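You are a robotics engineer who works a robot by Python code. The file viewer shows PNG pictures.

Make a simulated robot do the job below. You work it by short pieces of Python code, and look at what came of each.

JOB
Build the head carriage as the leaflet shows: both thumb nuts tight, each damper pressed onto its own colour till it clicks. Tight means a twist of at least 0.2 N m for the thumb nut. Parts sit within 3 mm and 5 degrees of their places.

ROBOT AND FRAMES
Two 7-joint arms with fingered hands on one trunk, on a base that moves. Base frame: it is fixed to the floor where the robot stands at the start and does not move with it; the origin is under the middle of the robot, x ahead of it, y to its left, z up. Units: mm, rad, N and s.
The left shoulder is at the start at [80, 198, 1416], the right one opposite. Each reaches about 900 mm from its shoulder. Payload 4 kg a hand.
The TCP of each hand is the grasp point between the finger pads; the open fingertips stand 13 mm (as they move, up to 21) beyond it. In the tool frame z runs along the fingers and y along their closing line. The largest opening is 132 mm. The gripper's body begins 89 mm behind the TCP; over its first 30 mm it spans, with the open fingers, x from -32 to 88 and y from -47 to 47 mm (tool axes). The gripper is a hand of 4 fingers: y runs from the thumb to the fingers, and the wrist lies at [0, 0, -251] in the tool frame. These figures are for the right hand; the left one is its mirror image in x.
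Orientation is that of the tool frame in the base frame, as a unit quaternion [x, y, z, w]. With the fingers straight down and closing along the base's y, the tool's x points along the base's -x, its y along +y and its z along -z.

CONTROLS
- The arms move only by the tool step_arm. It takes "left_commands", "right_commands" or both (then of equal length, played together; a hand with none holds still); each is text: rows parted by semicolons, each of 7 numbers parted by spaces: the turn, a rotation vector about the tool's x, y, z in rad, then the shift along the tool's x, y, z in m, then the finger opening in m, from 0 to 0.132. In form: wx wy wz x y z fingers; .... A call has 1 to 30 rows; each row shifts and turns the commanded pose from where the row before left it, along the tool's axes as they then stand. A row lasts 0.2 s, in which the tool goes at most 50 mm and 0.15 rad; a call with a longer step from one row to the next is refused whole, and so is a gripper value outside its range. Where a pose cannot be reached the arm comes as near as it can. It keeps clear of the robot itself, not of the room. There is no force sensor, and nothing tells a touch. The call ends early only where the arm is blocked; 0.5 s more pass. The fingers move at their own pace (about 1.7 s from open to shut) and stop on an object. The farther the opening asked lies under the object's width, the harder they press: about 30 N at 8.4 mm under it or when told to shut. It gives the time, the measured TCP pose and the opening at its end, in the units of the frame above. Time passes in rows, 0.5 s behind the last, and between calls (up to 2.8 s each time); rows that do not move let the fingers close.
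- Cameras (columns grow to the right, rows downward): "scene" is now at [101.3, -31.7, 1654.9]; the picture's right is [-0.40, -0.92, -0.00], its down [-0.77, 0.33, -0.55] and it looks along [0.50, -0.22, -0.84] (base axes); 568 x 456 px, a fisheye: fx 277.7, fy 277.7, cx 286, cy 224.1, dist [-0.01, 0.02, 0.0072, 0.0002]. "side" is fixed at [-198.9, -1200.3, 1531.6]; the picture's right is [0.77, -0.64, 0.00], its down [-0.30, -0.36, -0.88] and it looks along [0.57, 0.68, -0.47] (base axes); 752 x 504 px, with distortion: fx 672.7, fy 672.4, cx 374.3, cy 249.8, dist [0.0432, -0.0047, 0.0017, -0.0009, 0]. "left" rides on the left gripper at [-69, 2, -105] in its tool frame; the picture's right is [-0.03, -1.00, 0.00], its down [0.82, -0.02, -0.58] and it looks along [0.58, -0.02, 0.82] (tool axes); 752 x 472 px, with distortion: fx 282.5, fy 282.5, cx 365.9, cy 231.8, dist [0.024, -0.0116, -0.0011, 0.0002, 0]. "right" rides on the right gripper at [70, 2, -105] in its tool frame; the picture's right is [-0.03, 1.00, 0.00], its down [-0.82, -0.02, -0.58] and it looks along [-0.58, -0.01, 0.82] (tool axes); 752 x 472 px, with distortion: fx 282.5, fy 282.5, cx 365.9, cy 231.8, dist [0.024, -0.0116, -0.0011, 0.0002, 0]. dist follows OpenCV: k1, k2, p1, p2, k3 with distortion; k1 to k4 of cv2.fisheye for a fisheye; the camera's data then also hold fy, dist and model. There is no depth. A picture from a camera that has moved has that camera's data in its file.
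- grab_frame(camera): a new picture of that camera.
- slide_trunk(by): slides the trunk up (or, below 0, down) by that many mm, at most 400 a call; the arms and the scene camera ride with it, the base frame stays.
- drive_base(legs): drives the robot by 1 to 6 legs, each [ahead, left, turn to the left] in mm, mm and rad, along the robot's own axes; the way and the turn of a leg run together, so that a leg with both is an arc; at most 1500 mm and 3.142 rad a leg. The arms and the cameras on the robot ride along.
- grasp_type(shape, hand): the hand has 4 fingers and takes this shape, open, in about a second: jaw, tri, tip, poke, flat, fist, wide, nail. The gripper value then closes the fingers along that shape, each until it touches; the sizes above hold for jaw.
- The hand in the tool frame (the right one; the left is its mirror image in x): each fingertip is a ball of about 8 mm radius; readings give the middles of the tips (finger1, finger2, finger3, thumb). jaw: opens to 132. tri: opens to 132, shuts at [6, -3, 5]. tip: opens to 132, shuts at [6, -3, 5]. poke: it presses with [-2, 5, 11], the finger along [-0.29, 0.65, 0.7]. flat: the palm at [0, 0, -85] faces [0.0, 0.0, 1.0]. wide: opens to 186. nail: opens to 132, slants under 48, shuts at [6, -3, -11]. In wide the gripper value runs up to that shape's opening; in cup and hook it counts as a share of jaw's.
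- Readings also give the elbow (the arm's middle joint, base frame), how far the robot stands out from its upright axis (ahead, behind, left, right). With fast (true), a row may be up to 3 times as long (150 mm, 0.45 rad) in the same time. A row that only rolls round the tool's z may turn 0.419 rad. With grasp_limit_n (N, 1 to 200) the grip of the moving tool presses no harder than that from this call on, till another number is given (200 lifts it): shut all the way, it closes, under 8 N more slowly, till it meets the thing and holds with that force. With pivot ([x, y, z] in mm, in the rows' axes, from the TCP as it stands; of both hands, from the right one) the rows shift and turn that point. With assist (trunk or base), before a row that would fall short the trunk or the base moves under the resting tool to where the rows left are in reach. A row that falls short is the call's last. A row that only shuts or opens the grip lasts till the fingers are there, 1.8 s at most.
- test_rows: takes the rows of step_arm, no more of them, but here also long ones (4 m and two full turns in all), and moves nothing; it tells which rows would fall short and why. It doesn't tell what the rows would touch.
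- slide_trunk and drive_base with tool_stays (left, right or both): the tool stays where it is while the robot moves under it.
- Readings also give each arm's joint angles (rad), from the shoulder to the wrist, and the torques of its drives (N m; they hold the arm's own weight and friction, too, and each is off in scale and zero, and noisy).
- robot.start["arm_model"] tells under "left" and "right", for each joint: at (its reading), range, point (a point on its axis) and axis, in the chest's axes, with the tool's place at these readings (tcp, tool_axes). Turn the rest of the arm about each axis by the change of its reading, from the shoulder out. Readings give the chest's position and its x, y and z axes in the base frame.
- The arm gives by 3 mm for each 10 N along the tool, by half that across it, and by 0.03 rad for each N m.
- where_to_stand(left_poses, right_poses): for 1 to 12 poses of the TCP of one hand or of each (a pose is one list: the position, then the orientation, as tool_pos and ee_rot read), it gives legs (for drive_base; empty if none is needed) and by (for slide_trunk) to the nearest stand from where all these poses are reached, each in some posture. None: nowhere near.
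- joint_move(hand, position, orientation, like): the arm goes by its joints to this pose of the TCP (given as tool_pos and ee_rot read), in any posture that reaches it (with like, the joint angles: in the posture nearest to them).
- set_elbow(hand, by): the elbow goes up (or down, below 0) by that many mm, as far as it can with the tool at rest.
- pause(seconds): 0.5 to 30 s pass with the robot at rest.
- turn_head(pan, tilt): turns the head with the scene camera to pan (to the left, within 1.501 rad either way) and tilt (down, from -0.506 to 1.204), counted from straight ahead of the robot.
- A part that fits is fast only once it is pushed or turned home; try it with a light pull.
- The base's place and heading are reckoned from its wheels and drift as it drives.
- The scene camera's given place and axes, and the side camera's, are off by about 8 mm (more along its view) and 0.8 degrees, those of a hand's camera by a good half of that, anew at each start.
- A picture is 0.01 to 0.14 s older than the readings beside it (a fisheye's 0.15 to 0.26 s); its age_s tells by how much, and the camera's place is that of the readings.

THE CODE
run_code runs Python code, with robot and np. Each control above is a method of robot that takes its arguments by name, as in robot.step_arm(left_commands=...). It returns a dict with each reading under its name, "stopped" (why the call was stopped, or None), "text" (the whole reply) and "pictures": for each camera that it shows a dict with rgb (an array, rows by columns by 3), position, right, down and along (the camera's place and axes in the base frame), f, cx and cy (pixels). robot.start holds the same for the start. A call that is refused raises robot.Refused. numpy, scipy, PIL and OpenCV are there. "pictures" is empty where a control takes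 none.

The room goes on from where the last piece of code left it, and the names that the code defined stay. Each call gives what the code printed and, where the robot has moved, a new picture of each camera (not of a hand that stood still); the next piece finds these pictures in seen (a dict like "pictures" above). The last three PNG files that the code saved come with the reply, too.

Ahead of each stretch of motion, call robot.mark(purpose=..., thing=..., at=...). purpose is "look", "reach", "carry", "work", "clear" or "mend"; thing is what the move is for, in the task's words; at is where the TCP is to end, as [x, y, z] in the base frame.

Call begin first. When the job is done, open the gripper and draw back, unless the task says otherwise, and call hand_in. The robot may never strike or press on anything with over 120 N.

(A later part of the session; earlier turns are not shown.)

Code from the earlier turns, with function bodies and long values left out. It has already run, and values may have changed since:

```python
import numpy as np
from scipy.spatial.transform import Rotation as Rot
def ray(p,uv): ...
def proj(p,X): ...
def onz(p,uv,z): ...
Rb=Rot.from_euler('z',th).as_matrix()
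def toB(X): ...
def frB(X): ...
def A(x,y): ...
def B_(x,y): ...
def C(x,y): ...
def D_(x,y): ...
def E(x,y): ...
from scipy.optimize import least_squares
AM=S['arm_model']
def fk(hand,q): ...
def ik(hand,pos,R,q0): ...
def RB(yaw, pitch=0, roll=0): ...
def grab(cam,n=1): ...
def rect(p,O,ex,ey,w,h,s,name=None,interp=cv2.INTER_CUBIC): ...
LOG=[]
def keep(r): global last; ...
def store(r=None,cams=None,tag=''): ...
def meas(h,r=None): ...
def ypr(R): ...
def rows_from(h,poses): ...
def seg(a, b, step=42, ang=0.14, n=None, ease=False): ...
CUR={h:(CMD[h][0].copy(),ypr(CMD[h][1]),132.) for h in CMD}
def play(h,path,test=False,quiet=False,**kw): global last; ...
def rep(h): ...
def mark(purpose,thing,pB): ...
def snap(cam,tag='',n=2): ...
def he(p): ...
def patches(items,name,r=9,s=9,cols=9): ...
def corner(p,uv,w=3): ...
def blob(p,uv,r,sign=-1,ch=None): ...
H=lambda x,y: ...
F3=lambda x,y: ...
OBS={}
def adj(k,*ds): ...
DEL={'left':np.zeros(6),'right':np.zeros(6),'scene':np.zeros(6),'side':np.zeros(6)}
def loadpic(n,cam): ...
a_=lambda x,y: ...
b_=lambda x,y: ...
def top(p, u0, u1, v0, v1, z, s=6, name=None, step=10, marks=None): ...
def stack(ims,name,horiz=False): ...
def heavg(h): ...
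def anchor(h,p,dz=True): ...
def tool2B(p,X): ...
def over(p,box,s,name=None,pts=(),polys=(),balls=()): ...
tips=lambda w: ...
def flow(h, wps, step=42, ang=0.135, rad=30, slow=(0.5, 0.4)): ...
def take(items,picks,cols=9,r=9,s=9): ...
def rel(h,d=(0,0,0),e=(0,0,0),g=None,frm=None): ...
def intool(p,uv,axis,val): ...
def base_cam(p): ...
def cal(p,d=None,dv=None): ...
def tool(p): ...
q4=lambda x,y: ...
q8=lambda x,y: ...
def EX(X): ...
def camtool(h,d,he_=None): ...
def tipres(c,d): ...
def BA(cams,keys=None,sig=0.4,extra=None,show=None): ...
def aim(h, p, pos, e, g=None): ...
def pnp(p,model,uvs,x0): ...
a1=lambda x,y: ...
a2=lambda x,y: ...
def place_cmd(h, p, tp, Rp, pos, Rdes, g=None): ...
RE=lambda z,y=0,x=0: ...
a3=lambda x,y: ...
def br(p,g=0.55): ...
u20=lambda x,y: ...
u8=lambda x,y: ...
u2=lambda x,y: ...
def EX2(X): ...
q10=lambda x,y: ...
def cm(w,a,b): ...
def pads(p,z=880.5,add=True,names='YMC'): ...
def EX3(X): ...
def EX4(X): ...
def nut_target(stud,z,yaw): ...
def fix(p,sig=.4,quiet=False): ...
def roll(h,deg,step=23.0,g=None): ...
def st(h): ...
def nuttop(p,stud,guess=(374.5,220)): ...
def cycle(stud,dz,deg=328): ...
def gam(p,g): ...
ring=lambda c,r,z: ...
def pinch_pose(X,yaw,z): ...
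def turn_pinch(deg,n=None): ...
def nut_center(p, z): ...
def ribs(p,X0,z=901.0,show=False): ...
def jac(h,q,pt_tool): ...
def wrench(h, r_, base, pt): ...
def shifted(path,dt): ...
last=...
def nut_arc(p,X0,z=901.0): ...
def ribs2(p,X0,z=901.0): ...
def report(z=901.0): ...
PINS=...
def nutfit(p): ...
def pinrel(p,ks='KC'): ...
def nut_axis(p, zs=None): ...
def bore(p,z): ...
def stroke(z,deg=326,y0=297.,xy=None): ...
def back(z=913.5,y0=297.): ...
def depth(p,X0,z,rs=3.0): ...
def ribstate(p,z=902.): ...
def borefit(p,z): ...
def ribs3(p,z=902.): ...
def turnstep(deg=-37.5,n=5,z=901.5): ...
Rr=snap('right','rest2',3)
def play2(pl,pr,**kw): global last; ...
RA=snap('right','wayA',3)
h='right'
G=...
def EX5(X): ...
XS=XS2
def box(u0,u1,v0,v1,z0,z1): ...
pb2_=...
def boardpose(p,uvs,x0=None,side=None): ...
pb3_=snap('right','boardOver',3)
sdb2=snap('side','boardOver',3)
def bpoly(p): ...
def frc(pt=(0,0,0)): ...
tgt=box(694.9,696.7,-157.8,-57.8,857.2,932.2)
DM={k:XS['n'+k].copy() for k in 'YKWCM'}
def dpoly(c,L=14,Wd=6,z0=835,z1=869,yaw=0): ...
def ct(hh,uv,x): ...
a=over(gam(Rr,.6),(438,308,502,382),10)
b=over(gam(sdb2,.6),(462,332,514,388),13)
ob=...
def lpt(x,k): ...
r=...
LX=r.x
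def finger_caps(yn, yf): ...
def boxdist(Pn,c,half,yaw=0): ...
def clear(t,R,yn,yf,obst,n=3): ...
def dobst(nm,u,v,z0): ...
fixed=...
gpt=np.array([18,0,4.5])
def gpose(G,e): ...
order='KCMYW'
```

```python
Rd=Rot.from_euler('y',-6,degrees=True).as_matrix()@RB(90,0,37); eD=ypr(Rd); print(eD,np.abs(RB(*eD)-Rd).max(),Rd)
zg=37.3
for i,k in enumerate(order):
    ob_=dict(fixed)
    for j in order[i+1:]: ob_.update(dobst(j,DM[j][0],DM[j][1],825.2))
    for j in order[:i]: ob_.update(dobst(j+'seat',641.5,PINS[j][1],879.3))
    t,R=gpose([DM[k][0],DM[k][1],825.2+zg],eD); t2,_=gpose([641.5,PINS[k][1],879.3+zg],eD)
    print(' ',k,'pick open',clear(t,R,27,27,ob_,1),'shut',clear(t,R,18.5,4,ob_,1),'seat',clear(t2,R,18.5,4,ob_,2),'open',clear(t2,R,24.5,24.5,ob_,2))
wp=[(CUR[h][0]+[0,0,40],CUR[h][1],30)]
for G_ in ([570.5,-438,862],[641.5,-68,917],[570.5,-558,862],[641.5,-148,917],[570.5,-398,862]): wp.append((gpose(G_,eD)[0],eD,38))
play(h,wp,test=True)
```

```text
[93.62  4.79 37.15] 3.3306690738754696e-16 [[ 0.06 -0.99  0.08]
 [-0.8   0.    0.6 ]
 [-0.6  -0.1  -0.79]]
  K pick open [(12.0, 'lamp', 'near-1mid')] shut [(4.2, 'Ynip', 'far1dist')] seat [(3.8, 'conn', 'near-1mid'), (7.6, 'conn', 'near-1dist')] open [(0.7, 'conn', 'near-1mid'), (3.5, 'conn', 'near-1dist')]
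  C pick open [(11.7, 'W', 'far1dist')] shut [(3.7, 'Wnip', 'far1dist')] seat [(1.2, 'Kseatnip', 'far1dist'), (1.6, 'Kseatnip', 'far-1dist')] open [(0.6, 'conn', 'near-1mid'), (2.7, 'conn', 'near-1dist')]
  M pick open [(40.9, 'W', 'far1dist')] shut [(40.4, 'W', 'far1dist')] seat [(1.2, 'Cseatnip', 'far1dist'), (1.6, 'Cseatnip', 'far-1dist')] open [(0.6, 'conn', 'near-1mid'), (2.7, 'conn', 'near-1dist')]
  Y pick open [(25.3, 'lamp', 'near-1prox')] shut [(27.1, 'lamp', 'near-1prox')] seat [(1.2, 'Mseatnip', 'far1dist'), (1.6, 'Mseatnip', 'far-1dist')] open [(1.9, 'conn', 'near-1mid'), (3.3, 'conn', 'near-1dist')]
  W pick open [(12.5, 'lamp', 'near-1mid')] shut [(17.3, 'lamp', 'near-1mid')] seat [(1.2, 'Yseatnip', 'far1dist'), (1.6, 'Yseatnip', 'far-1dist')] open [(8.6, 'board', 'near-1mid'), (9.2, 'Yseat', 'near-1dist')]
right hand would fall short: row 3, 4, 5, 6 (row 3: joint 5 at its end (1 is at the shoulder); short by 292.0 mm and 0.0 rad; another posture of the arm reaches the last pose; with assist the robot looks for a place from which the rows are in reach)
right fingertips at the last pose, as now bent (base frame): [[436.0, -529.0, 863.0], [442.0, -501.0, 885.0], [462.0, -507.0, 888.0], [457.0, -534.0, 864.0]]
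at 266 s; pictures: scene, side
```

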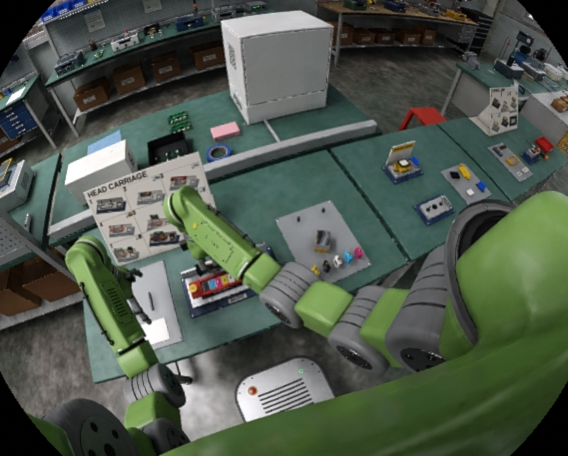

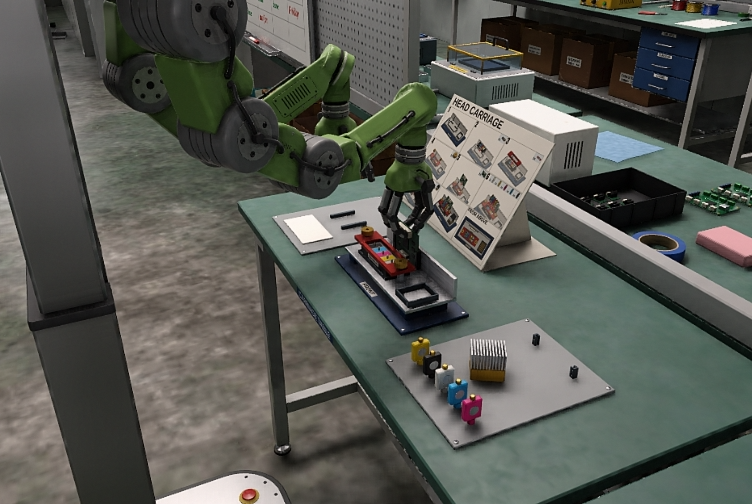

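```python
Cp=np.array(last['chest position']); Ca=np.array(last['chest axes']).T
rg=np.array(AM['right']['range']); print(rg)
def tochest(pB,R,dz=0): return Ca.T@(frB(pB)-Cp-[0,0,dz]),Ca.T@Rb@R
qc=np.array(last['right_joint angles']); p_,R_,_=fk('right',qc); print(p_,tochest(*meas('right'))[0])
def ikbest(pB,R,q0,dz=0,w=6):
    pos,Rc=tochest(pB,R,dz); mid=rg.mean(1); hw=(rg[:,1]-rg[:,0])/2
    def f(q):
        p,Rr,_=fk('right',q); return np.r_[(p-pos)*3,900*Rot.from_matrix(Rc.T@Rr).as_rotvec(),w*((q-mid)/hw)**5]
    r=least_squares(f,np.clip(q0,rg[:,0]+1e-3,rg[:,1]-1e-3),bounds=(rg[:,0],rg[:,1])); q=r.x
    el=Rb.T@(Ca@fk('right',q)[2][3]+Cp); return q,np.linalg.norm(r.fun[:6])/3,np.min(np.minimum(q-rg[:,0],rg[:,1]-q)),toB(Ca@fk('right',q)[2][3]+Cp+[0,0,dz])
places={'pickY':[570.5,-398,862],'pickM':[570.5,-558,862],'K':[641.5,-68,917],'W':[641.5,-148,917]}
for nm,q0 in (('same',qc),('flip',np.r_[qc[:4],qc[4]-np.pi+.8,-qc[5],qc[6]+1])):
    for k,G_ in places.items():
        t,R=gpose(G_,eD); q,err,mg,el=ikbest(t,R,q0); print(nm,k,q.round(2),'err',round(err,1),'margin',round(mg,2),'elbow',el.round())
```

```text
[[-1.87  1.87]
 [-1.15  2.16]
 [-0.45  1.66]
 [ 0.03  2.57]
 [-2.86  2.86]
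 [-2.86  2.86]
 [-3.    3.  ]]
[ 506.9    39.18 -484.09] [ 508.02   38.79 -485.72]
same pickY [ 0.6   0.01  0.    1.67  2.77  2.51 -1.48] err 0.0 margin 0.09 elbow [ 294. -364. 1078.]
same pickM [ 0.89  0.15  0.48  0.87  2.64  2.52 -1.85] err 0.0 margin 0.23 elbow [ 359. -462. 1133.]
same K [-0.44  0.28 -0.21  1.9   2.86  2.04 -0.17] err 51.5 margin 0.0 elbow [ 348. -303. 1087.]
same W [-0.2   0.23 -0.21  1.96  2.86  2.23 -0.48] err 44.8 margin 0.0 elbow [ 338. -327. 1083.]
flip pickY [ 0.6  -0.03  0.08  1.63  1.61 -2.5  -2.64] err 0.0 margin 0.36 elbow [ 294. -364. 1080.]
flip pickM [ 0.89  0.35  0.02  1.21  1.63 -2.67 -2.83] err 0.0 margin 0.17 elbow [ 357. -460. 1112.]
flip K [-0.36  0.08  0.1   1.66  1.13 -1.8  -2.19] err 0.0 margin 0.55 elbow [ 335. -316. 1087.]
flip W [-0.15  0.02  0.09  1.74  1.27 -1.98 -2.27] err 0.0 margin 0.54 elbow [ 319. -334. 1083.]
at 266 s; pictures: none, as the robot has not moved
```

```python
gpt=np.array([-18,0,4.5])
for pit,rl in ((6,-37),(8,-36),(10,-36),(6,0),(8,0),(8,-15)):
    Rd=Rot.from_euler('y',-pit,degrees=True).as_matrix()@RB(90,0,rl); eD=ypr(Rd); print(pit,rl,eD)
    for i,k in enumerate(order):
        ob_=dict(fixed)
        for j in order[i+1:]: ob_.update(dobst(j,DM[j][0],DM[j][1],825.2))
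        for j in order[:i]: ob_.update(dobst(j+'seat',641.5,PINS[j][1],879.3))
        t,R=gpose([DM[k][0],DM[k][1],825.2+zg],eD); t2,_=gpose([641.5,PINS[k][1],879.3+zg],eD)
        print(' ',k,'pick open',clear(t,R,27,27,ob_,1),'shut',clear(t,R,4,18.5,ob_,1),'seat',clear(t2,R,4,18.5,ob_,1),'open',clear(t2,R,24,24,ob_,2))
    if pit==8:
        for k,G_ in places.items():
            t,R=gpose(G_,eD); q,err,mg,el=ikbest(t,R,qc); print('   ',k,q.round(2),'err',round(err,1),'margin',round(mg,2),'elbow',el.round())
```

```text
6 -37 [ 86.38   4.79 -37.15]
  K pick open [(11.8, 'W', 'near1dist')] shut [(3.6, 'Wnip', 'near1dist')] seat [(10.3, 'board', 'far-1mid')] open [(6.5, 'board', 'far-1mid'), (8.0, 'board', 'far-1dist')]
  C pick open [(11.8, 'M', 'near1dist')] shut [(3.7, 'Mnip', 'near1dist')] seat [(1.9, 'conn', 'far-1mid')] open [(-1.6, 'conn', 'far-1mid'), (-0.3, 'conn', 'far-1dist')]
  M pick open [(46.3, 'lamp', 'far-1prox')] shut [(47.8, 'lamp', 'far-1prox')] seat [(1.4, 'conn', 'far-1mid')] open [(-2.5, 'conn', 'far-1mid'), (-1.2, 'conn', 'far-1dist')]
  Y pick open [(39.6, 'lamp', 'near-1dist')] shut [(40.8, 'W', 'near1dist')] seat [(1.4, 'conn', 'far-1mid')] open [(-2.5, 'conn', 'far-1mid'), (-1.2, 'conn', 'far-1dist')]
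  W pick open [(4.0, 'lamp', 'far-1mid')] shut [(9.8, 'lamp', 'far-1mid')] seat [(1.8, 'conn', 'far-1mid')] open [(-1.4, 'conn', 'far-1mid'), (0.1, 'conn', 'far-1dist')]
8 -36 [ 85.28   6.46 -36.27]
  K pick open [(11.2, 'W', 'near1dist')] shut [(3.0, 'Wnip', 'near1dist')] seat [(11.2, 'board', 'far-1mid')] open [(7.4, 'board', 'far-1mid'), (8.7, 'board', 'far-1dist')]
  C pick open [(11.3, 'M', 'near1dist')] shut [(3.1, 'Mnip', 'near1dist')] seat [(2.7, 'conn', 'far-1mid')] open [(-0.6, 'conn', 'far-1mid'), (0.7, 'conn', 'far-1dist')]
  M pick open [(48.6, 'lamp', 'far-1prox')] shut [(50.0, 'lamp', 'far-1prox')] seat [(2.2, 'conn', 'far-1mid')] open [(-1.3, 'conn', 'far-1mid'), (-0.0, 'conn', 'far-1dist')]
  Y pick open [(40.1, 'lamp', 'near-1dist')] shut [(40.2, 'W', 'near1dist')] seat [(2.2, 'conn', 'far-1mid')] open [(-1.3, 'conn', 'far-1mid'), (-0.0, 'conn', 'far-1dist')]
  W pick open [(4.7, 'lamp', 'far-1mid')] shut [(10.5, 'lamp', 'far-1mid')] seat [(3.0, 'conn', 'far-1mid')] open [(-0.1, 'conn', 'far-1mid'), (1.2, 'conn', 'far-1dist')]
    pickY [-0.28 -0.49  0.66  1.43  1.83  2.02 -0.38] err 0.0 margin 0.66 elbow [ 247. -348. 1106.]
    pickM [ 0.28 -0.23  0.14  1.77  2.07  1.66 -0.71] err 0.0 margin 0.6 elbow [ 245. -338. 1080.]
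    K [-0.87  0.49  0.53  0.43  1.77  2.34  0.01] err 0.0 margin 0.39 elbow [ 418. -159. 1207.]
    W [-0.76  0.09  0.96  0.44  1.75  2.31 -0.09] err 0.0 margin 0.4 elbow [ 393. -219. 1194.]
10 -36 [ 84.08   8.08 -36.42]
  K pick open [(11.2, 'W', 'near1dist')] shut [(3.1, 'Wnip', 'near1dist')] seat [(12.2, 'board', 'far-1mid')] open [(8.3, 'board', 'far-1mid'), (9.6, 'board', 'far-1dist')]
  C pick open [(11.2, 'M', 'near1dist')] shut [(3.2, 'Mnip', 'near1dist')] seat [(3.6, 'conn', 'far-1mid')] open [(0.5, 'conn', 'far-1mid'), (1.8, 'conn', 'far-1dist')]
  M pick open [(50.0, 'lamp', 'far-1prox')] shut [(50.9, 'W', 'far1prox')] seat [(3.2, 'conn', 'far-1mid')] open [(-0.1, 'conn', 'far-1mid'), (1.2, 'conn', 'far-1dist')]
  Y pick open [(40.6, 'W', 'near1dist')] shut [(40.2, 'W', 'near1dist')] seat [(3.2, 'conn', 'far-1mid')] open [(-0.1, 'conn', 'far-1mid'), (1.2, 'conn', 'far-1dist')]
  W pick open [(5.7, 'lamp', 'far-1mid')] shut [(11.2, 'lamp', 'far-1mid')] seat [(4.0, 'conn', 'far-1mid')] open [(1.0, 'conn', 'far-1mid'), (2.3, 'conn', 'far-1dist')]
6 0 [90.  6. -0.]
  K pick open [(4.6, 'W', 'near-1dist')] shut [(-10.4, 'W', 'near-1dist')] seat [(9.0, 'conn', 'far-1mid')] open [(3.0, 'conn', 'near-1mid'), (4.3, 'conn', 'near-1dist')]
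  C pick open [(4.6, 'M', 'near1dist')] shut [(-10.3, 'M', 'near-1dist')] seat [(2.7, 'conn', 'far-1mid')] open [(-0.6, 'conn', 'far-1mid'), (0.7, 'conn', 'far-1dist')]
  M pick open [(66.8, 'W', 'far1dist')] shut [(65.8, 'W', 'far1dist')] seat [(2.7, 'conn', 'far-1mid')] open [(-0.6, 'conn', 'far-1mid'), (0.7, 'conn', 'far-1dist')]
  Y pick open [(24.2, 'lamp', 'near-1mid')] shut [(30.1, 'W', 'near-1dist')] seat [(2.7, 'conn', 'far-1mid')] open [(-0.6, 'conn', 'far-1mid'), (0.7, 'conn', 'far-1dist')]
  W pick open [(4.8, 'lamp', 'far-1mid')] shut [(10.4, 'lamp', 'far-1mid')] seat [(6.5, 'Yseat', 'far-1dist')] open [(7.1, 'conn', 'far-1mid'), (7.5, 'board', 'far-1mid')]
8 0 [90.  8. -0.]
  K pick open [(4.5, 'W', 'near-1dist')] shut [(-10.4, 'W', 'near-1dist')] seat [(9.8, 'conn', 'far-1mid')] open [(4.1, 'conn', 'near-1mid'), (5.4, 'conn', 'near-1dist')]
  C pick open [(4.5, 'M', 'near-1dist')] shut [(-10.3, 'M', 'near-1dist')] seat [(3.8, 'conn', 'far-1mid')] open [(0.8, 'conn', 'far-1mid'), (2.0, 'conn', 'far-1dist')]
  M pick open [(66.8, 'W', 'far-1dist')] shut [(65.8, 'W', 'far1dist')] seat [(3.8, 'conn', 'far-1mid')] open [(0.8, 'conn', 'far-1mid'), (2.0, 'conn', 'far-1dist')]
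  Y pick open [(25.5, 'lamp', 'near-1mid')] shut [(30.1, 'W', 'near-1dist')] seat [(3.8, 'conn', 'far-1mid')] open [(0.8, 'conn', 'far-1mid'), (2.0, 'conn', 'far-1dist')]
  W pick open [(5.9, 'lamp', 'far-1mid')] shut [(11.3, 'lamp', 'far-1mid')] seat [(6.5, 'Yseat', 'far-1dist')] open [(7.9, 'conn', 'far-1mid'), (8.1, 'nutR', 'near1dist')]
    pickY [ 0.26 -0.2   0.05  1.96  2.48  2.06 -0.95] err 0.0 margin 0.38 elbow [ 240. -337. 1078.]
    pickM [ 0.71  0.04  0.03  1.74  2.52  2.09 -1.41] err 0.0 margin 0.34 elbow [ 303. -377. 1081.]
    K [-0.64  0.07  0.45  1.35  2.3   2.18 -0.14] err 0.0 margin 0.57 elbow [ 364. -267. 1118.]
    W [-0.48 -0.13  0.58  1.43  2.31  2.19 -0.31] err 0.0 margin 0.55 elbow [ 338. -304. 1111.]
8 -15 [ 87.92   7.73 -15.14]
  K pick open [(4.8, 'W', 'near-1dist')] shut [(-6.6, 'Wnip', 'near-1dist')] seat [(12.1, 'board', 'far-1mid')] open [(8.3, 'board', 'far-1mid'), (9.6, 'board', 'far-1dist')]
  C pick open [(4.9, 'M', 'near-1dist')] shut [(-6.4, 'Mnip', 'near-1dist')] seat [(3.5, 'conn', 'far-1mid')] open [(0.4, 'conn', 'far-1mid'), (1.7, 'conn', 'far-1dist')]
  M pick open [(65.0, 'lamp', 'far-1mid')] shut [(63.7, 'W', 'far1mid')] seat [(3.5, 'conn', 'far-1mid')] open [(0.4, 'conn', 'far-1mid'), (1.7, 'conn', 'far-1dist')]
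  Y pick open [(32.1, 'lamp', 'near-1mid')] shut [(31.9, 'W', 'near1dist')] seat [(3.5, 'conn', 'far-1mid')] open [(0.4, 'conn', 'far-1mid'), (1.7, 'conn', 'far-1dist')]
  W pick open [(5.0, 'lamp', 'far-1mid')] shut [(10.6, 'lamp', 'far-1mid')] seat [(6.5, 'Yseat', 'far-1dist')] open [(4.4, 'conn', 'far-1mid'), (5.7, 'conn', 'far-1dist')]
    pickY [ 0.02 -0.28  0.15  1.92  2.22  2.01 -0.71] err 0.0 margin 0.61 elbow [ 230. -342. 1081.]
    pickM [ 0.55 -0.09  0.06  1.84  2.39  1.87 -1.14] err 0.0 margin 0.47 elbow [ 275. -350. 1077.]
    K [-0.76  0.02  0.98  0.62  2.14  2.1   0.03] err 0.0 margin 0.58 elbow [ 383. -229. 1187.]
    W [-0.62 -0.24  1.15  0.75  2.14  2.09 -0.11] err 0.0 margin 0.5 elbow [ 356. -277. 1176.]
at 266 s; pictures: none, as the robot has not moved
```

```python
def eul(pit,rl): return ypr(Rot.from_euler('y',-pit,degrees=True).as_matrix()@RB(90,0,rl))
eK=eul(2,-37); eU=eul(8,0)
ob_=dict(fixed)
for j in 'YWCM': ob_.update(dobst(j,DM[j][0],DM[j][1],825.2))
t,R=gpose([DM['K'][0],DM['K'][1],825.2+zg+.5],eK); t2,_=gpose([641.5,PINS['K'][1],879.3+zg],eK)
print(clear(t,R,27,27,ob_,2),clear(t,R,4,18.5,ob_,2),clear(t2,R,4,18.5,ob_,1),clear(t2,R,24,24,ob_,2))
mark('clear','board',CUR[h][0]+[0,0,40])
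a=rel(h,(0,0,4)); b=rel(h,(0,0,4),g=30); c_=rel(h,(0,0,40),g=30)
play(h,[a,b,b]+seg(b,c_,n=2),quiet=True); st(h)
pb6_=snap('right','boardReleased',3); anchor(h,pb6_)
hov=gpose([DM['K'][0],DM['K'][1],825.2+zg+28],eK)[0]
pr=flow(h,[((670,-200,975),(90,0,-6),38),(hov+[8,12,40],eK,38),(hov,eK,38)],rad=30,step=38)
pl=flow('left',[((470,240,1000),(90,0,0),132)],step=30)
print(len(pr),len(pl)); play(h,pr,test=True); play('left',pl,test=True)
over(gam(pb6_,.6),(300,30,420,320),3,'a.png',polys=tgt)
```

```text
[(12.4, 'W', 'near1dist'), (12.9, 'W', 'near-1dist')] [(4.0, 'Wnip', 'near1dist'), (4.2, 'Wnip', 'near-1dist')] [(8.5, 'board', 'far-1mid')] [(4.8, 'board', 'far-1mid'), (6.8, 'board', 'far-1dist')]
t 268.2 pos [ 692.74 -107.74  963.2 ] dz 1.5 yawerr -0.07 j7 -0.426 tq [-0.1, 13.09, 14.33, 7.74, -0.06, 0.05, -0.03] w 30.7 
   tips [[18.5, 22.8, 5.8], [-18.3, 22.7, 5.2], [-18.7, -23.3, 4.9], [18.6, -21.6, 5.0]]
anchor shift [-0.5   0.92  1.82] [ 0.01 -0.06 -0.1 ]
12 9
every row is in reach
right fingertips at the last pose, as now bent (base frame): [[408.0, -593.0, 910.0], [416.0, -565.0, 888.0], [460.0, -577.0, 890.0], [451.0, -605.0, 912.0]]
every row is in reach
left fingertips at the last pose, as now bent (base frame): [[449.0, 147.0, 994.0], [440.0, 113.0, 995.0], [584.0, 74.0, 995.0], [592.0, 110.0, 995.0]]
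at 268 s; pictures: scene, right, side, a.png
```

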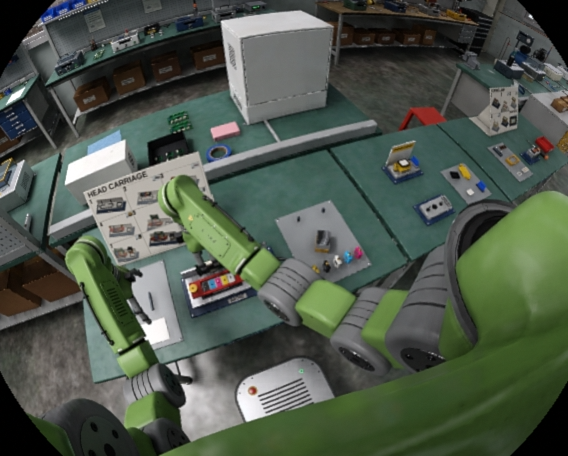

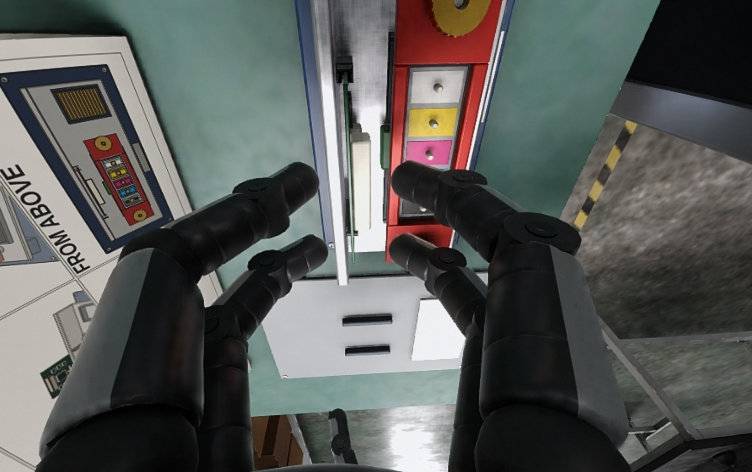

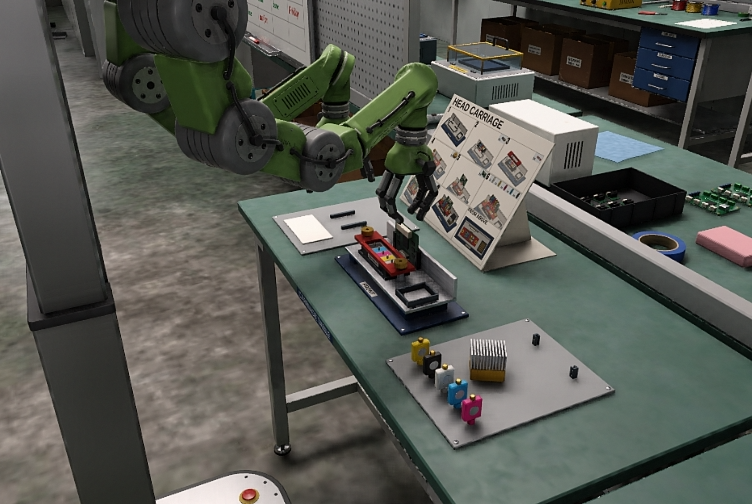

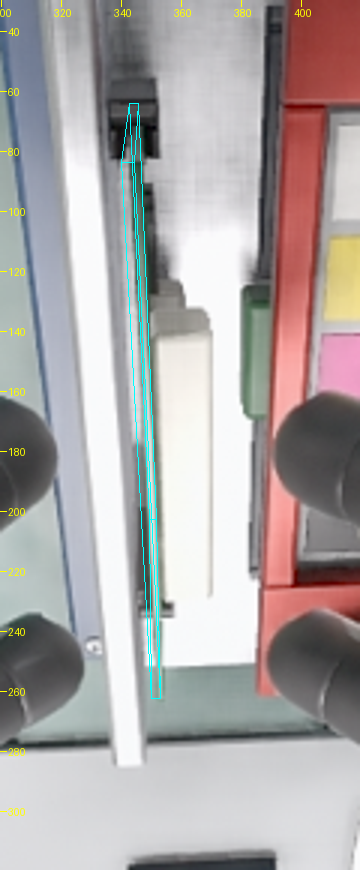

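```python
fixed['conn']=([688.7,-107.8,924],[4.7,26,7],0); fixed['board']=([694.6,-107.8,894.7],[1,50,37.5],0)
def obst(onmat,seated):
    o=dict(fixed)
    for j in onmat: o.update(dobst(j,DM[j][0],DM[j][1],825.2))
    for j in seated: o.update(dobst(j+'seat',641.5,PINS[j][1],879.3))
    return o
def pathclear(path,o,yn,yf): return sorted([(clear(p,RB(*e),yn,yf,o,1)[0],i) for i,(p,e,g) in enumerate(path)])[:2]
print(pathclear(pr,obst('YKWCM',''),27,27))
mark('reach','black damper',gpose([DM['K'][0],DM['K'][1],825.2+zg],eK)[0])
play2(pl,pr)
pk0=snap('right','K hover',3)
def dfull(u,v,z0): return dpoly([u,v],z0=z0+10,z1=z0+44)
over(gam(pk0,.6),(280,120,450,330),5,'a.png',polys=sum([dfull(*DM[k][:2],825.2) for k in 'YKW'],[]),pts=[DM[k] for k in 'YKWC'])
```

```text
[((15.9, 'K', 'far1dist'), 11), ((25.2, 'board', 'far-1dist'), 0)]
t 272.1 left pos [ 468.8   239.44 1000.1 ] ypr [89.75 -0.19 -0.43] err [-1.2  -0.56  0.1 ] rot [-0.43  0.19 -0.26] w 131.1 
   q [0.747, -0.695, 1.107, 1.623, 1.915, 2.789, -1.979] tq [-0.1, 4.95, 12.27, 7.17, 0.08, 0.08, -0.12]
t 272.1 right pos [ 570.43 -449.35  903.7 ] ypr [ 88.73   1.39 -36.77] err [ 0.44  0.63 -1.22] rot [ 0.25  0.13 -0.17] w 39.0 
   q [-0.147, -0.541, 0.834, 1.342, 1.794, 2.077, -0.606] tq [0.0, 3.89, 11.14, 7.84, -0.7, -0.35, 0.08]
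at 272 s; pictures: scene, right, left, side, a.png
```

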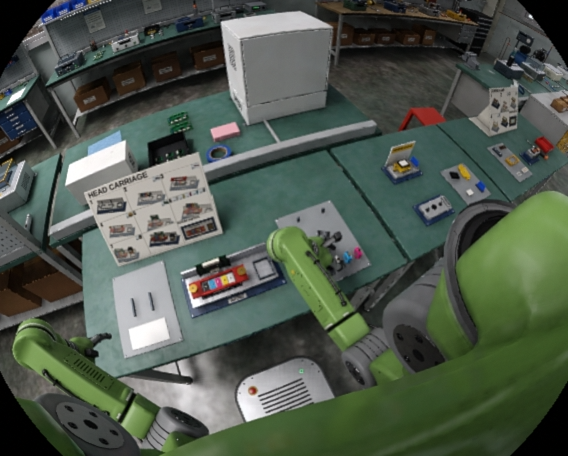

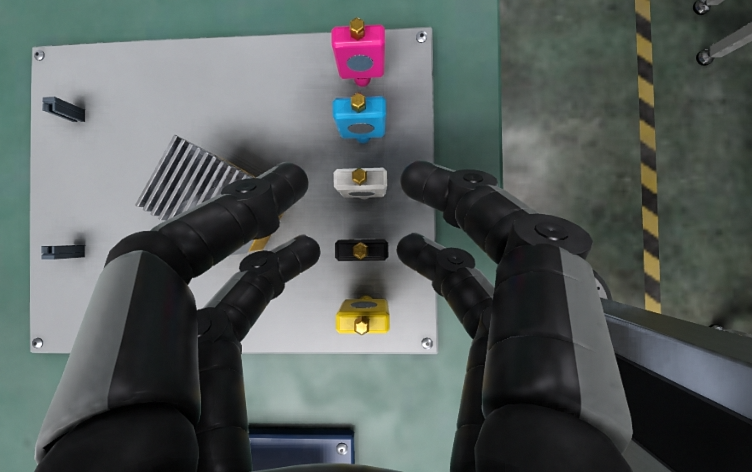

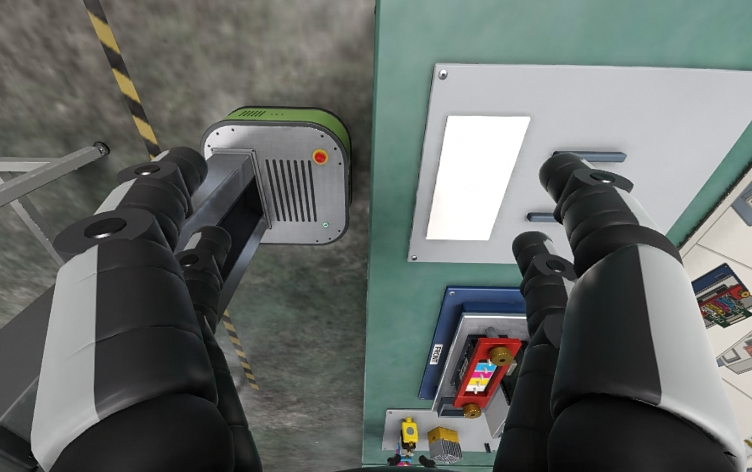

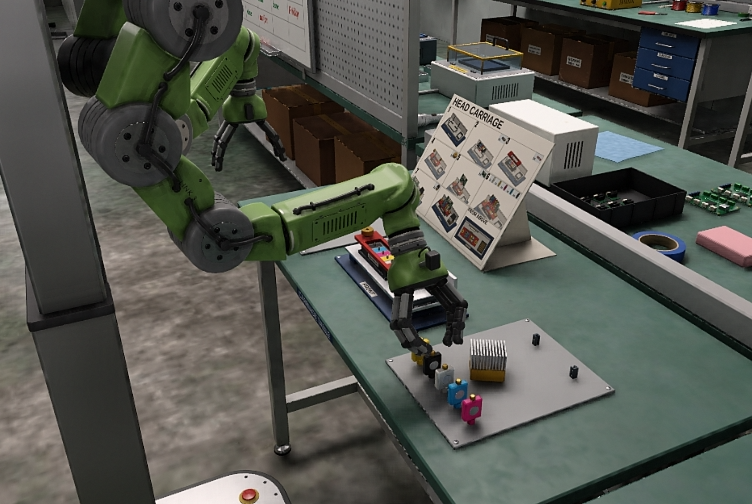

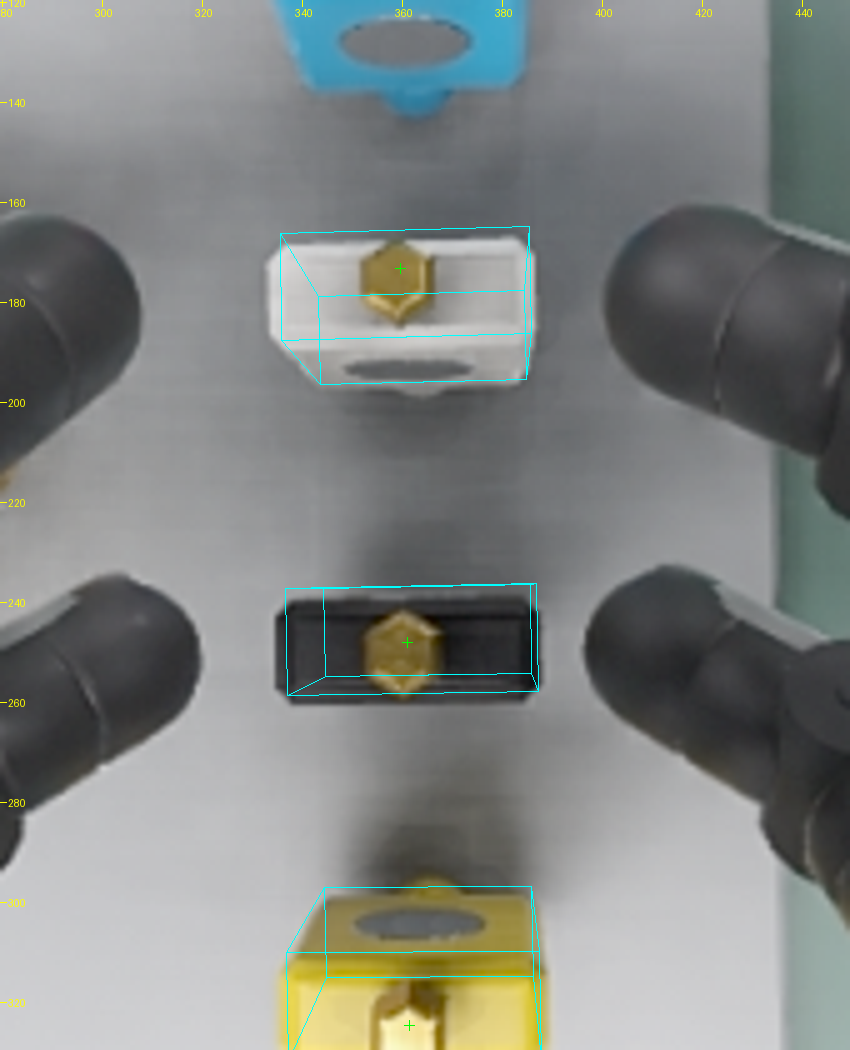

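```python
XS['matRBR']=G['matRBR']
items=[(k,pk0,tuple(proj(cal(pk0),XS[k])[0])) for k in ('matRFL','matRBL','matRFR','matRBR','blueFR','nY','nK','nW','nC','nM')]
patches(items,'a.png',r=11,s=9,cols=5)
```

```text
at 272 s; pictures: a.png
```

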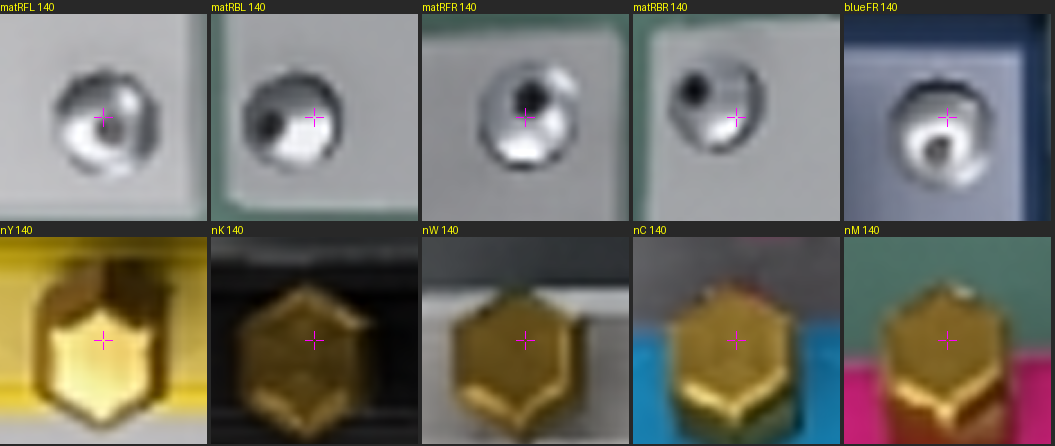

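```python
take(items,{0:(107,123),1:(293,121),2:(529,115),3:(716,104),4:(941,134),5:(101,364),6:(305,360),7:(517,352),8:(733,345),9:(946,347)},cols=5,r=11,s=9)
it2=[('pin'+k,pb3_,tuple(proj(cal(pb3_),PINS[k])[0])) for k in 'WYM']
it2=[(a,b,tuple(proj(cal(pb3_),PINS[a[-1]])[0])) for a,b,c in it2]
take(it2,{0:(132,107),1:(363,108),2:(592,111)},cols=5,r=9,s=12)
for k,uv in (('postR_ft',(352.9,59.7)),('postR_bt',(336.6,59.7))): OBS[k].append((pb3_,uv))
heavg('right')
for p in LOG:
    if p['cam']=='right': p.pop('bc',None)
def EX6(X): return EX5(X)+[(X['matRBR'][2]-X['matRBL'][2])/.3]+[(X['pin'+a][2]-X['pin'+b][2])/.15 for a,b in zip('KCMY','CMYW')]+[(X['pin'+a][1]-X['pin'+b][1]-20)/.15 for a,b in zip('KCMY','CMYW')]
XS=BA(['right'],extra=EX6,show=['matR','n','pin','stud','post'])
print(tool(pk0)[0],pk0['dv'])
```

```text
right 14 [  69.78    1.37 -104.24] [0.81 0.81 0.66]
right [ 4.64 -0.97  2.86 -6.58  0.51 -4.98] +- [0.37 0.31 0.35 1.31 1.52 1.37] tip [-0.96 -0.92  1.47 -0.55 -0.6   0.15  1.    0.58]
rms 0.21 view rms [0.36 0.5  0.41 0.72 0.58 0.74] [('pkBL', 0, [-0.5, -0.9])]
   nutR [735.8  130.09 839.16] [0.25 0.29 0.37]
   studL [641.51 -29.44 896.73] [0.18 0.29 0.3 ]
   studR [ 641.49 -185.94  896.67] [0.24 0.3  0.34]
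   matRFL [ 529.24 -370.44  825.76] [0.32 0.39 0.36]
   matRBL [ 813.5  -370.39  825.83] [0.4  0.44 0.37]
   nutL [736.69 223.35 840.04] [0.28 0.54 0.41]
   postR_ft [ 691.14 -162.16  896.54] [0.23 0.2  0.53]
   postR_bt [ 699.9  -162.17  896.95] [0.24 0.2  0.51]
   postR_fi [ 691.29 -153.41  856.89] [0.24 0.22 0.57]
   postR_fo [ 691.49 -162.23  857.  ] [0.28 0.23 0.66]
   pinK [641.54 -67.7  887.14] [0.27 0.36 0.58]
   pinC [641.57 -87.73 887.1 ] [0.27 0.32 0.58]
   pinM [ 641.58 -107.74  887.1 ] [0.3 0.3 0.6]
   pinY [ 641.53 -127.75  887.1 ] [0.31 0.28 0.63]
   pinW [ 641.59 -147.75  887.1 ] [0.32 0.27 0.66]
   matRFR [ 528.94 -584.73  825.84] [0.44 0.44 0.42]
   nM [ 570.85 -557.62  876.37] [0.4  0.37 0.38]
   nC [ 570.89 -517.77  876.26] [0.36 0.34 0.37]
   nW [ 570.82 -477.74  876.23] [0.34 0.32 0.37]
   nK [ 570.8  -437.78  876.14] [0.32 0.33 0.38]
   nY [ 571.02 -397.17  876.02] [0.32 0.37 0.41]
   matRBR [ 814.05 -585.2   825.74] [0.88 0.61 0.46]
[ 570.56 -449.95  903.32] [ 0.1  -0.48  0.52  0.48  0.17 -0.62]
at 272 s; pictures: none, as the robot has not moved
```

```python
DM={k:XS['n'+k].copy() for k in 'YKWCM'}
for k in 'KCMYW': PINS[k]=[641.55,XS['pin'+k][1],887.1]
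def dpoly(c,L=15,Wd=6,z0=835,z1=869,yaw=0):
    R=Rot.from_euler('z',yaw,degrees=True).as_matrix()
    return [[list(R@np.array(x)+[c[0],c[1],0]) for x in poly] for poly in box(-L,L,-Wd,Wd,z0,z1)]
anchor(h,pk0)
gK=gpose([DM['K'][0],DM['K'][1],862.5],eK)[0]
tg=(gK,eK,38)
mark('reach','black damper',gK)
play(h,seg(CUR[h],tg,n=4,ease=True))
pk1=snap('right','K open',3); t,R=tool(pk1)
uv=blob(pk1,tuple(proj(cal(pk1),DM['K'])[0]),13,sign=1,ch=[1,.5,-1]); print(uv,onz(cal(pk1),uv,876.2),'grip pt',t+R@gpt)
over(gam(pk1,.6),(280,140,450,330),5,'a.png',polys=sum([dfull(*DM[k][:2],825.0) for k in 'K'],[]),pts=[DM[k] for k in 'YKW'],balls=[(tool2B(pk1,x),8) for x in tips(38)])
```

```text
anchor shift [ 0.57  0.04 -1.6 ] [ 0.02 -0.13  0.19]
t 273.2 right pos [ 569.12 -450.63  876.7 ] ypr [ 88.62   1.64 -37.02] err [-1.18 -1.19 -0.22] rot [-0.   -0.14 -0.11] w 39.0 
   q [-0.152, -0.501, 0.761, 1.309, 1.836, 1.997, -0.513] tq [0.4, 4.08, 10.79, 8.13, -0.55, -0.47, 0.02]
(354.8209824338848, 251.61898972813927) [ 570.15 -438.3   876.2 ] grip pt [ 569.91 -438.38  862.58]
at 273 s; pictures: scene, right, side, a.png
```

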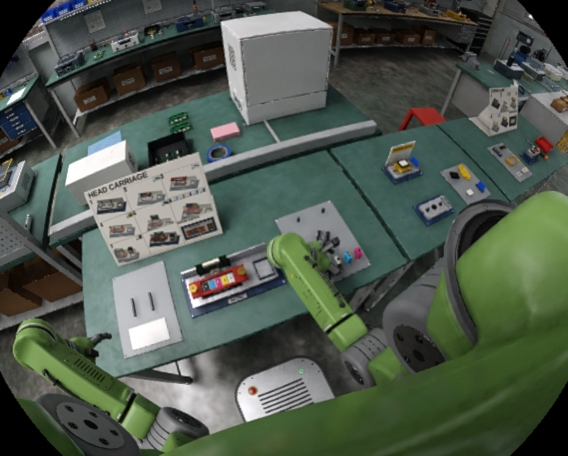

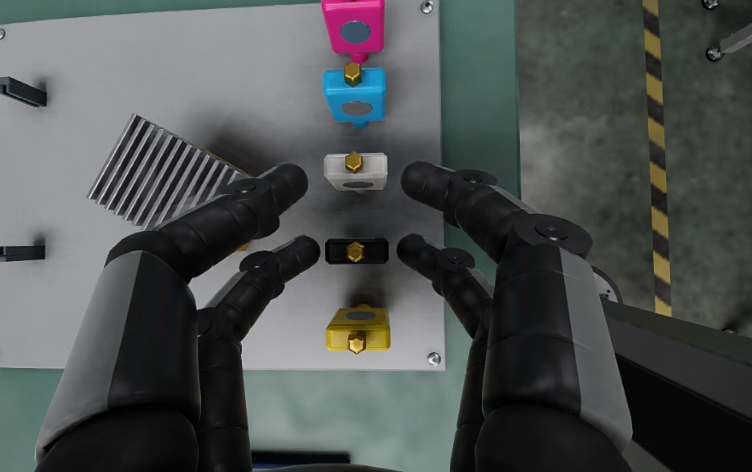

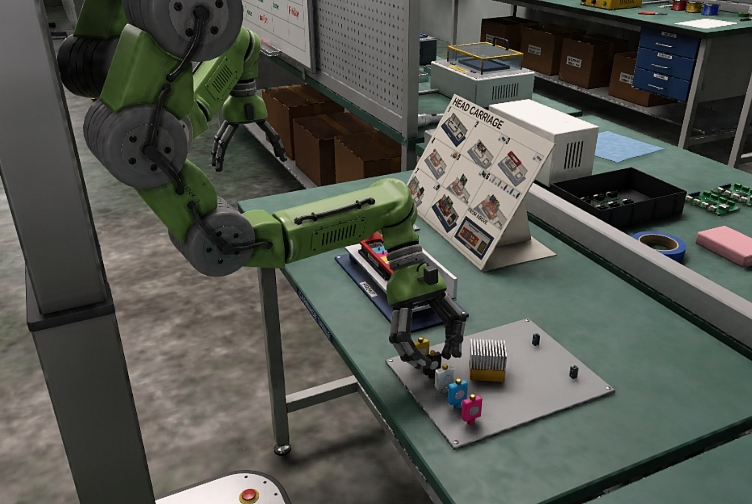

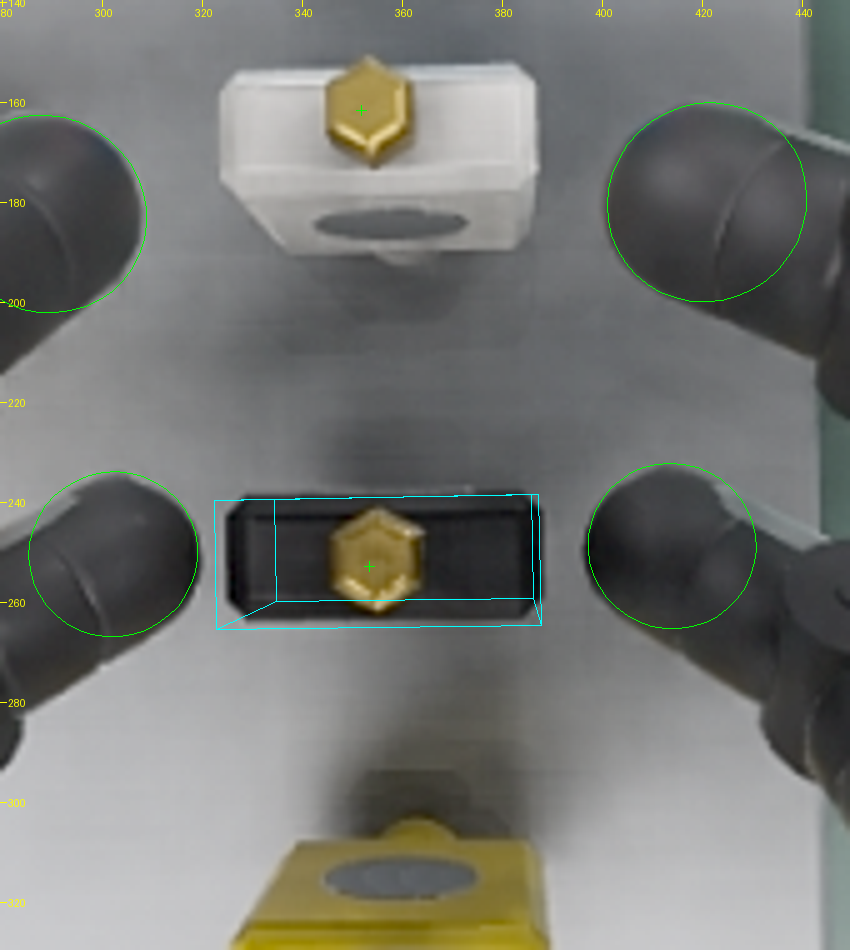

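```python
s=rel(h,g=0)
play(h,[s,s,s,s],quiet=True); st(h); 
pk2=snap('right','K grip',3); t,R=tool(pk2)
uv=blob(pk2,tuple(proj(cal(pk2),DM['K'])[0]),13,sign=1,ch=[1,.5,-1]); print(uv,onz(cal(pk2),uv,876.2),'grip pt',t+R@gpt)
sdk=snap('side','K grip',3)
stack([over(gam(pk2,.6),(280,140,450,330),5),over(gam(sdk,.6),(400,320,480,410),9)],'a.png',horiz=True)
```

```text
t 279.0 pos [ 569.17 -450.83  876.9 ] dz -0.0 yawerr -0.11 j7 -0.513 tq [0.06, 4.36, 11.0, 7.57, -0.6, -0.41, 0.02] w 5.9 
   tips [[18.0, 6.2, 5.5], [-17.6, 19.7, 4.1], [-17.5, -19.2, 4.5], [18.6, -3.8, 4.2]]
(355.5721962433197, 253.88277074819237) [ 569.91 -437.49  876.2 ] grip pt [ 569.96 -438.57  862.78]
at 279 s; pictures: scene, right, side, a.png
```

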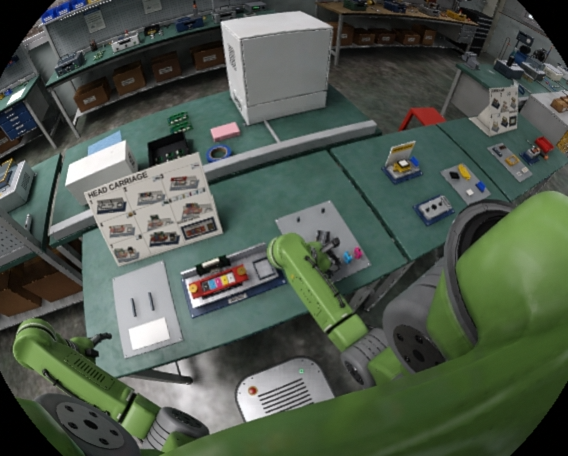

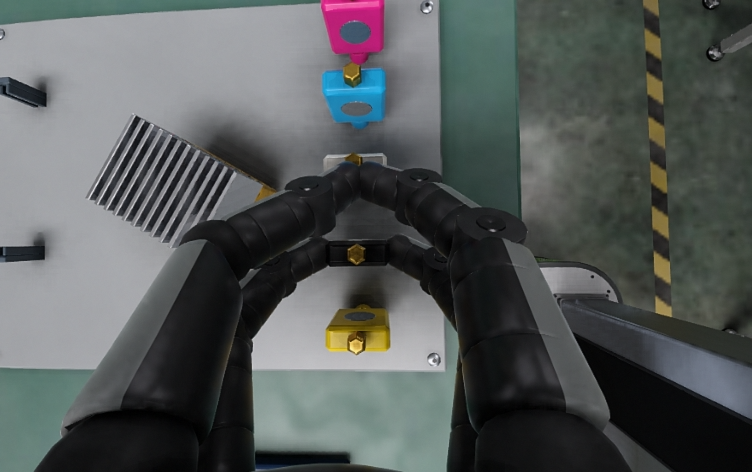

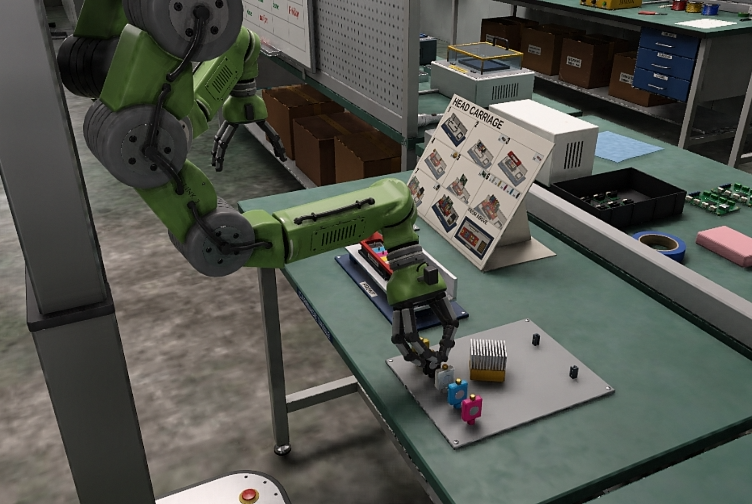

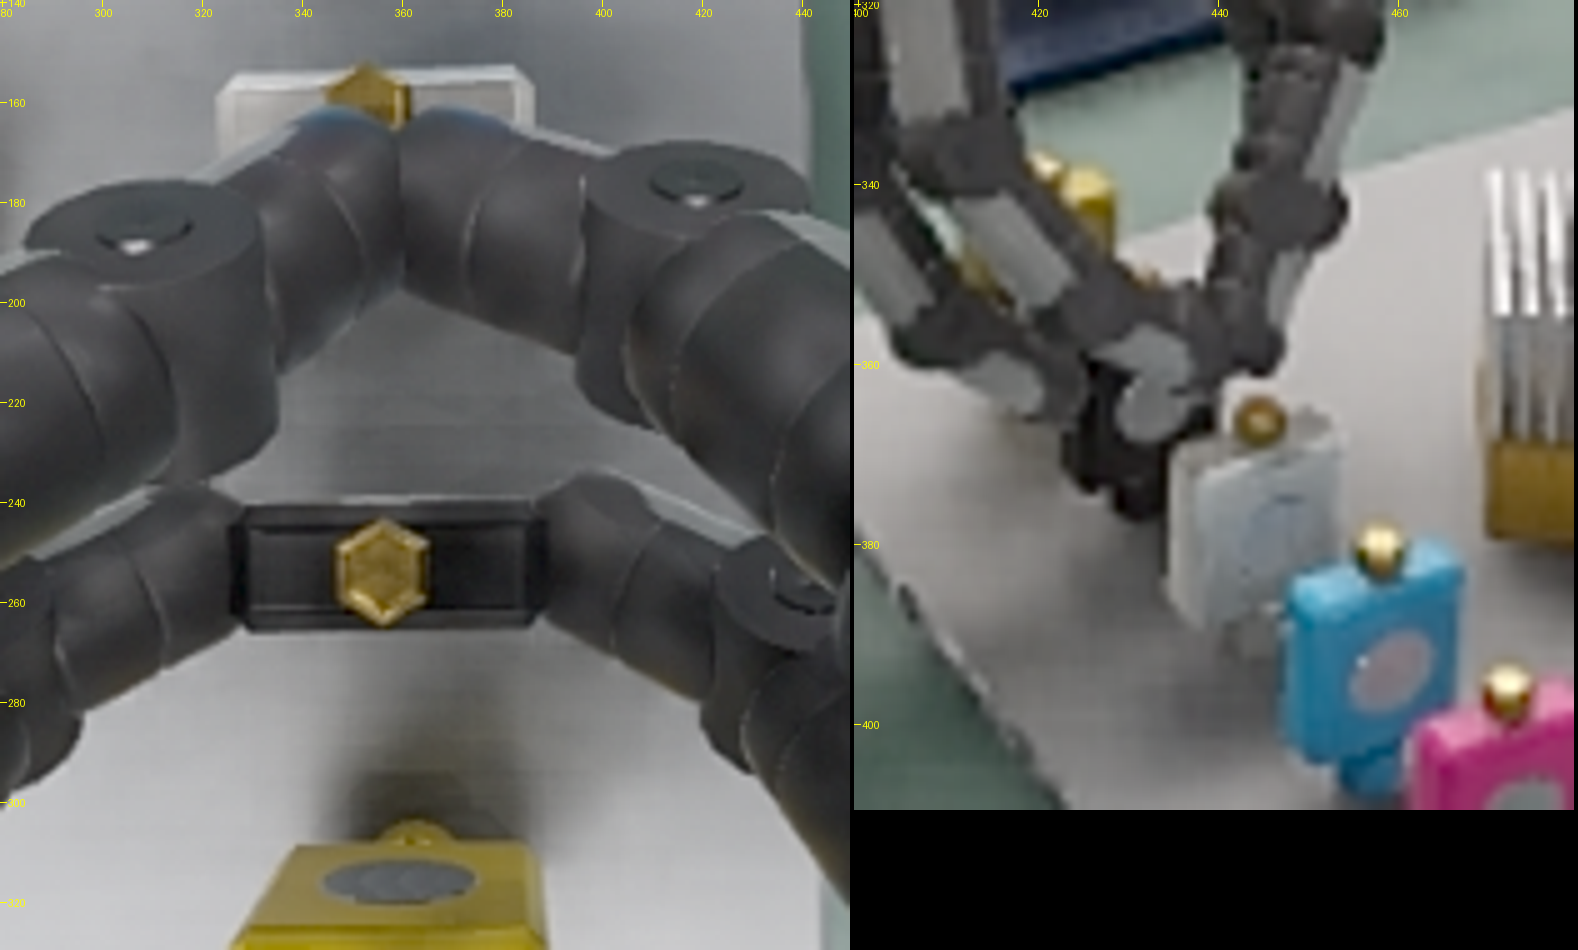

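```python
t,R=tool(pk2); nip=onz(cal(pk2),uv,876.2); neck=np.array([570.1,-438.0,825.0])
neckT=R.T@(neck-t); nipT=R.T@(nip-t); print(neckT,nipT)
anchor(h,pk2)
def neckpose(N,e): return np.array(N,float)-RB(*e)@neckT
pK=np.array(PINS['K'])
e0=CUR[h][1]
wps=[(neckpose([570.1,-438,888],e0),e0,0),(neckpose([625,-215,922],eK),eK,0),(neckpose([641.5,-72,915],eK),eK,0),(neckpose(pK+[0,0,5.5],eK),eK,0)]
path=flow(h,wps,rad=25,step=40,slow=(.25,.3))
print(len(path),pathclear(path,obst('YWCM',''),4,19.5)); play(h,path,test=True)
```

```text
[-41.2    1.29  34.3 ] [-10.78  -0.45  -6.86]
anchor shift [-0.89 -0.78  0.28] [-0.18  0.06 -0.03]
13 [((11.5, 'board', 'far-1mid'), 12), ((12.1, 'Wnip', 'near1dist'), 0)]
every row is in reach
right fingertips at the last pose, as now bent (base frame): [[587.0, -257.0, 951.0], [582.0, -225.0, 930.0], [620.0, -235.0, 931.0], [596.0, -259.0, 953.0]]
at 279 s; pictures: scene, side
```

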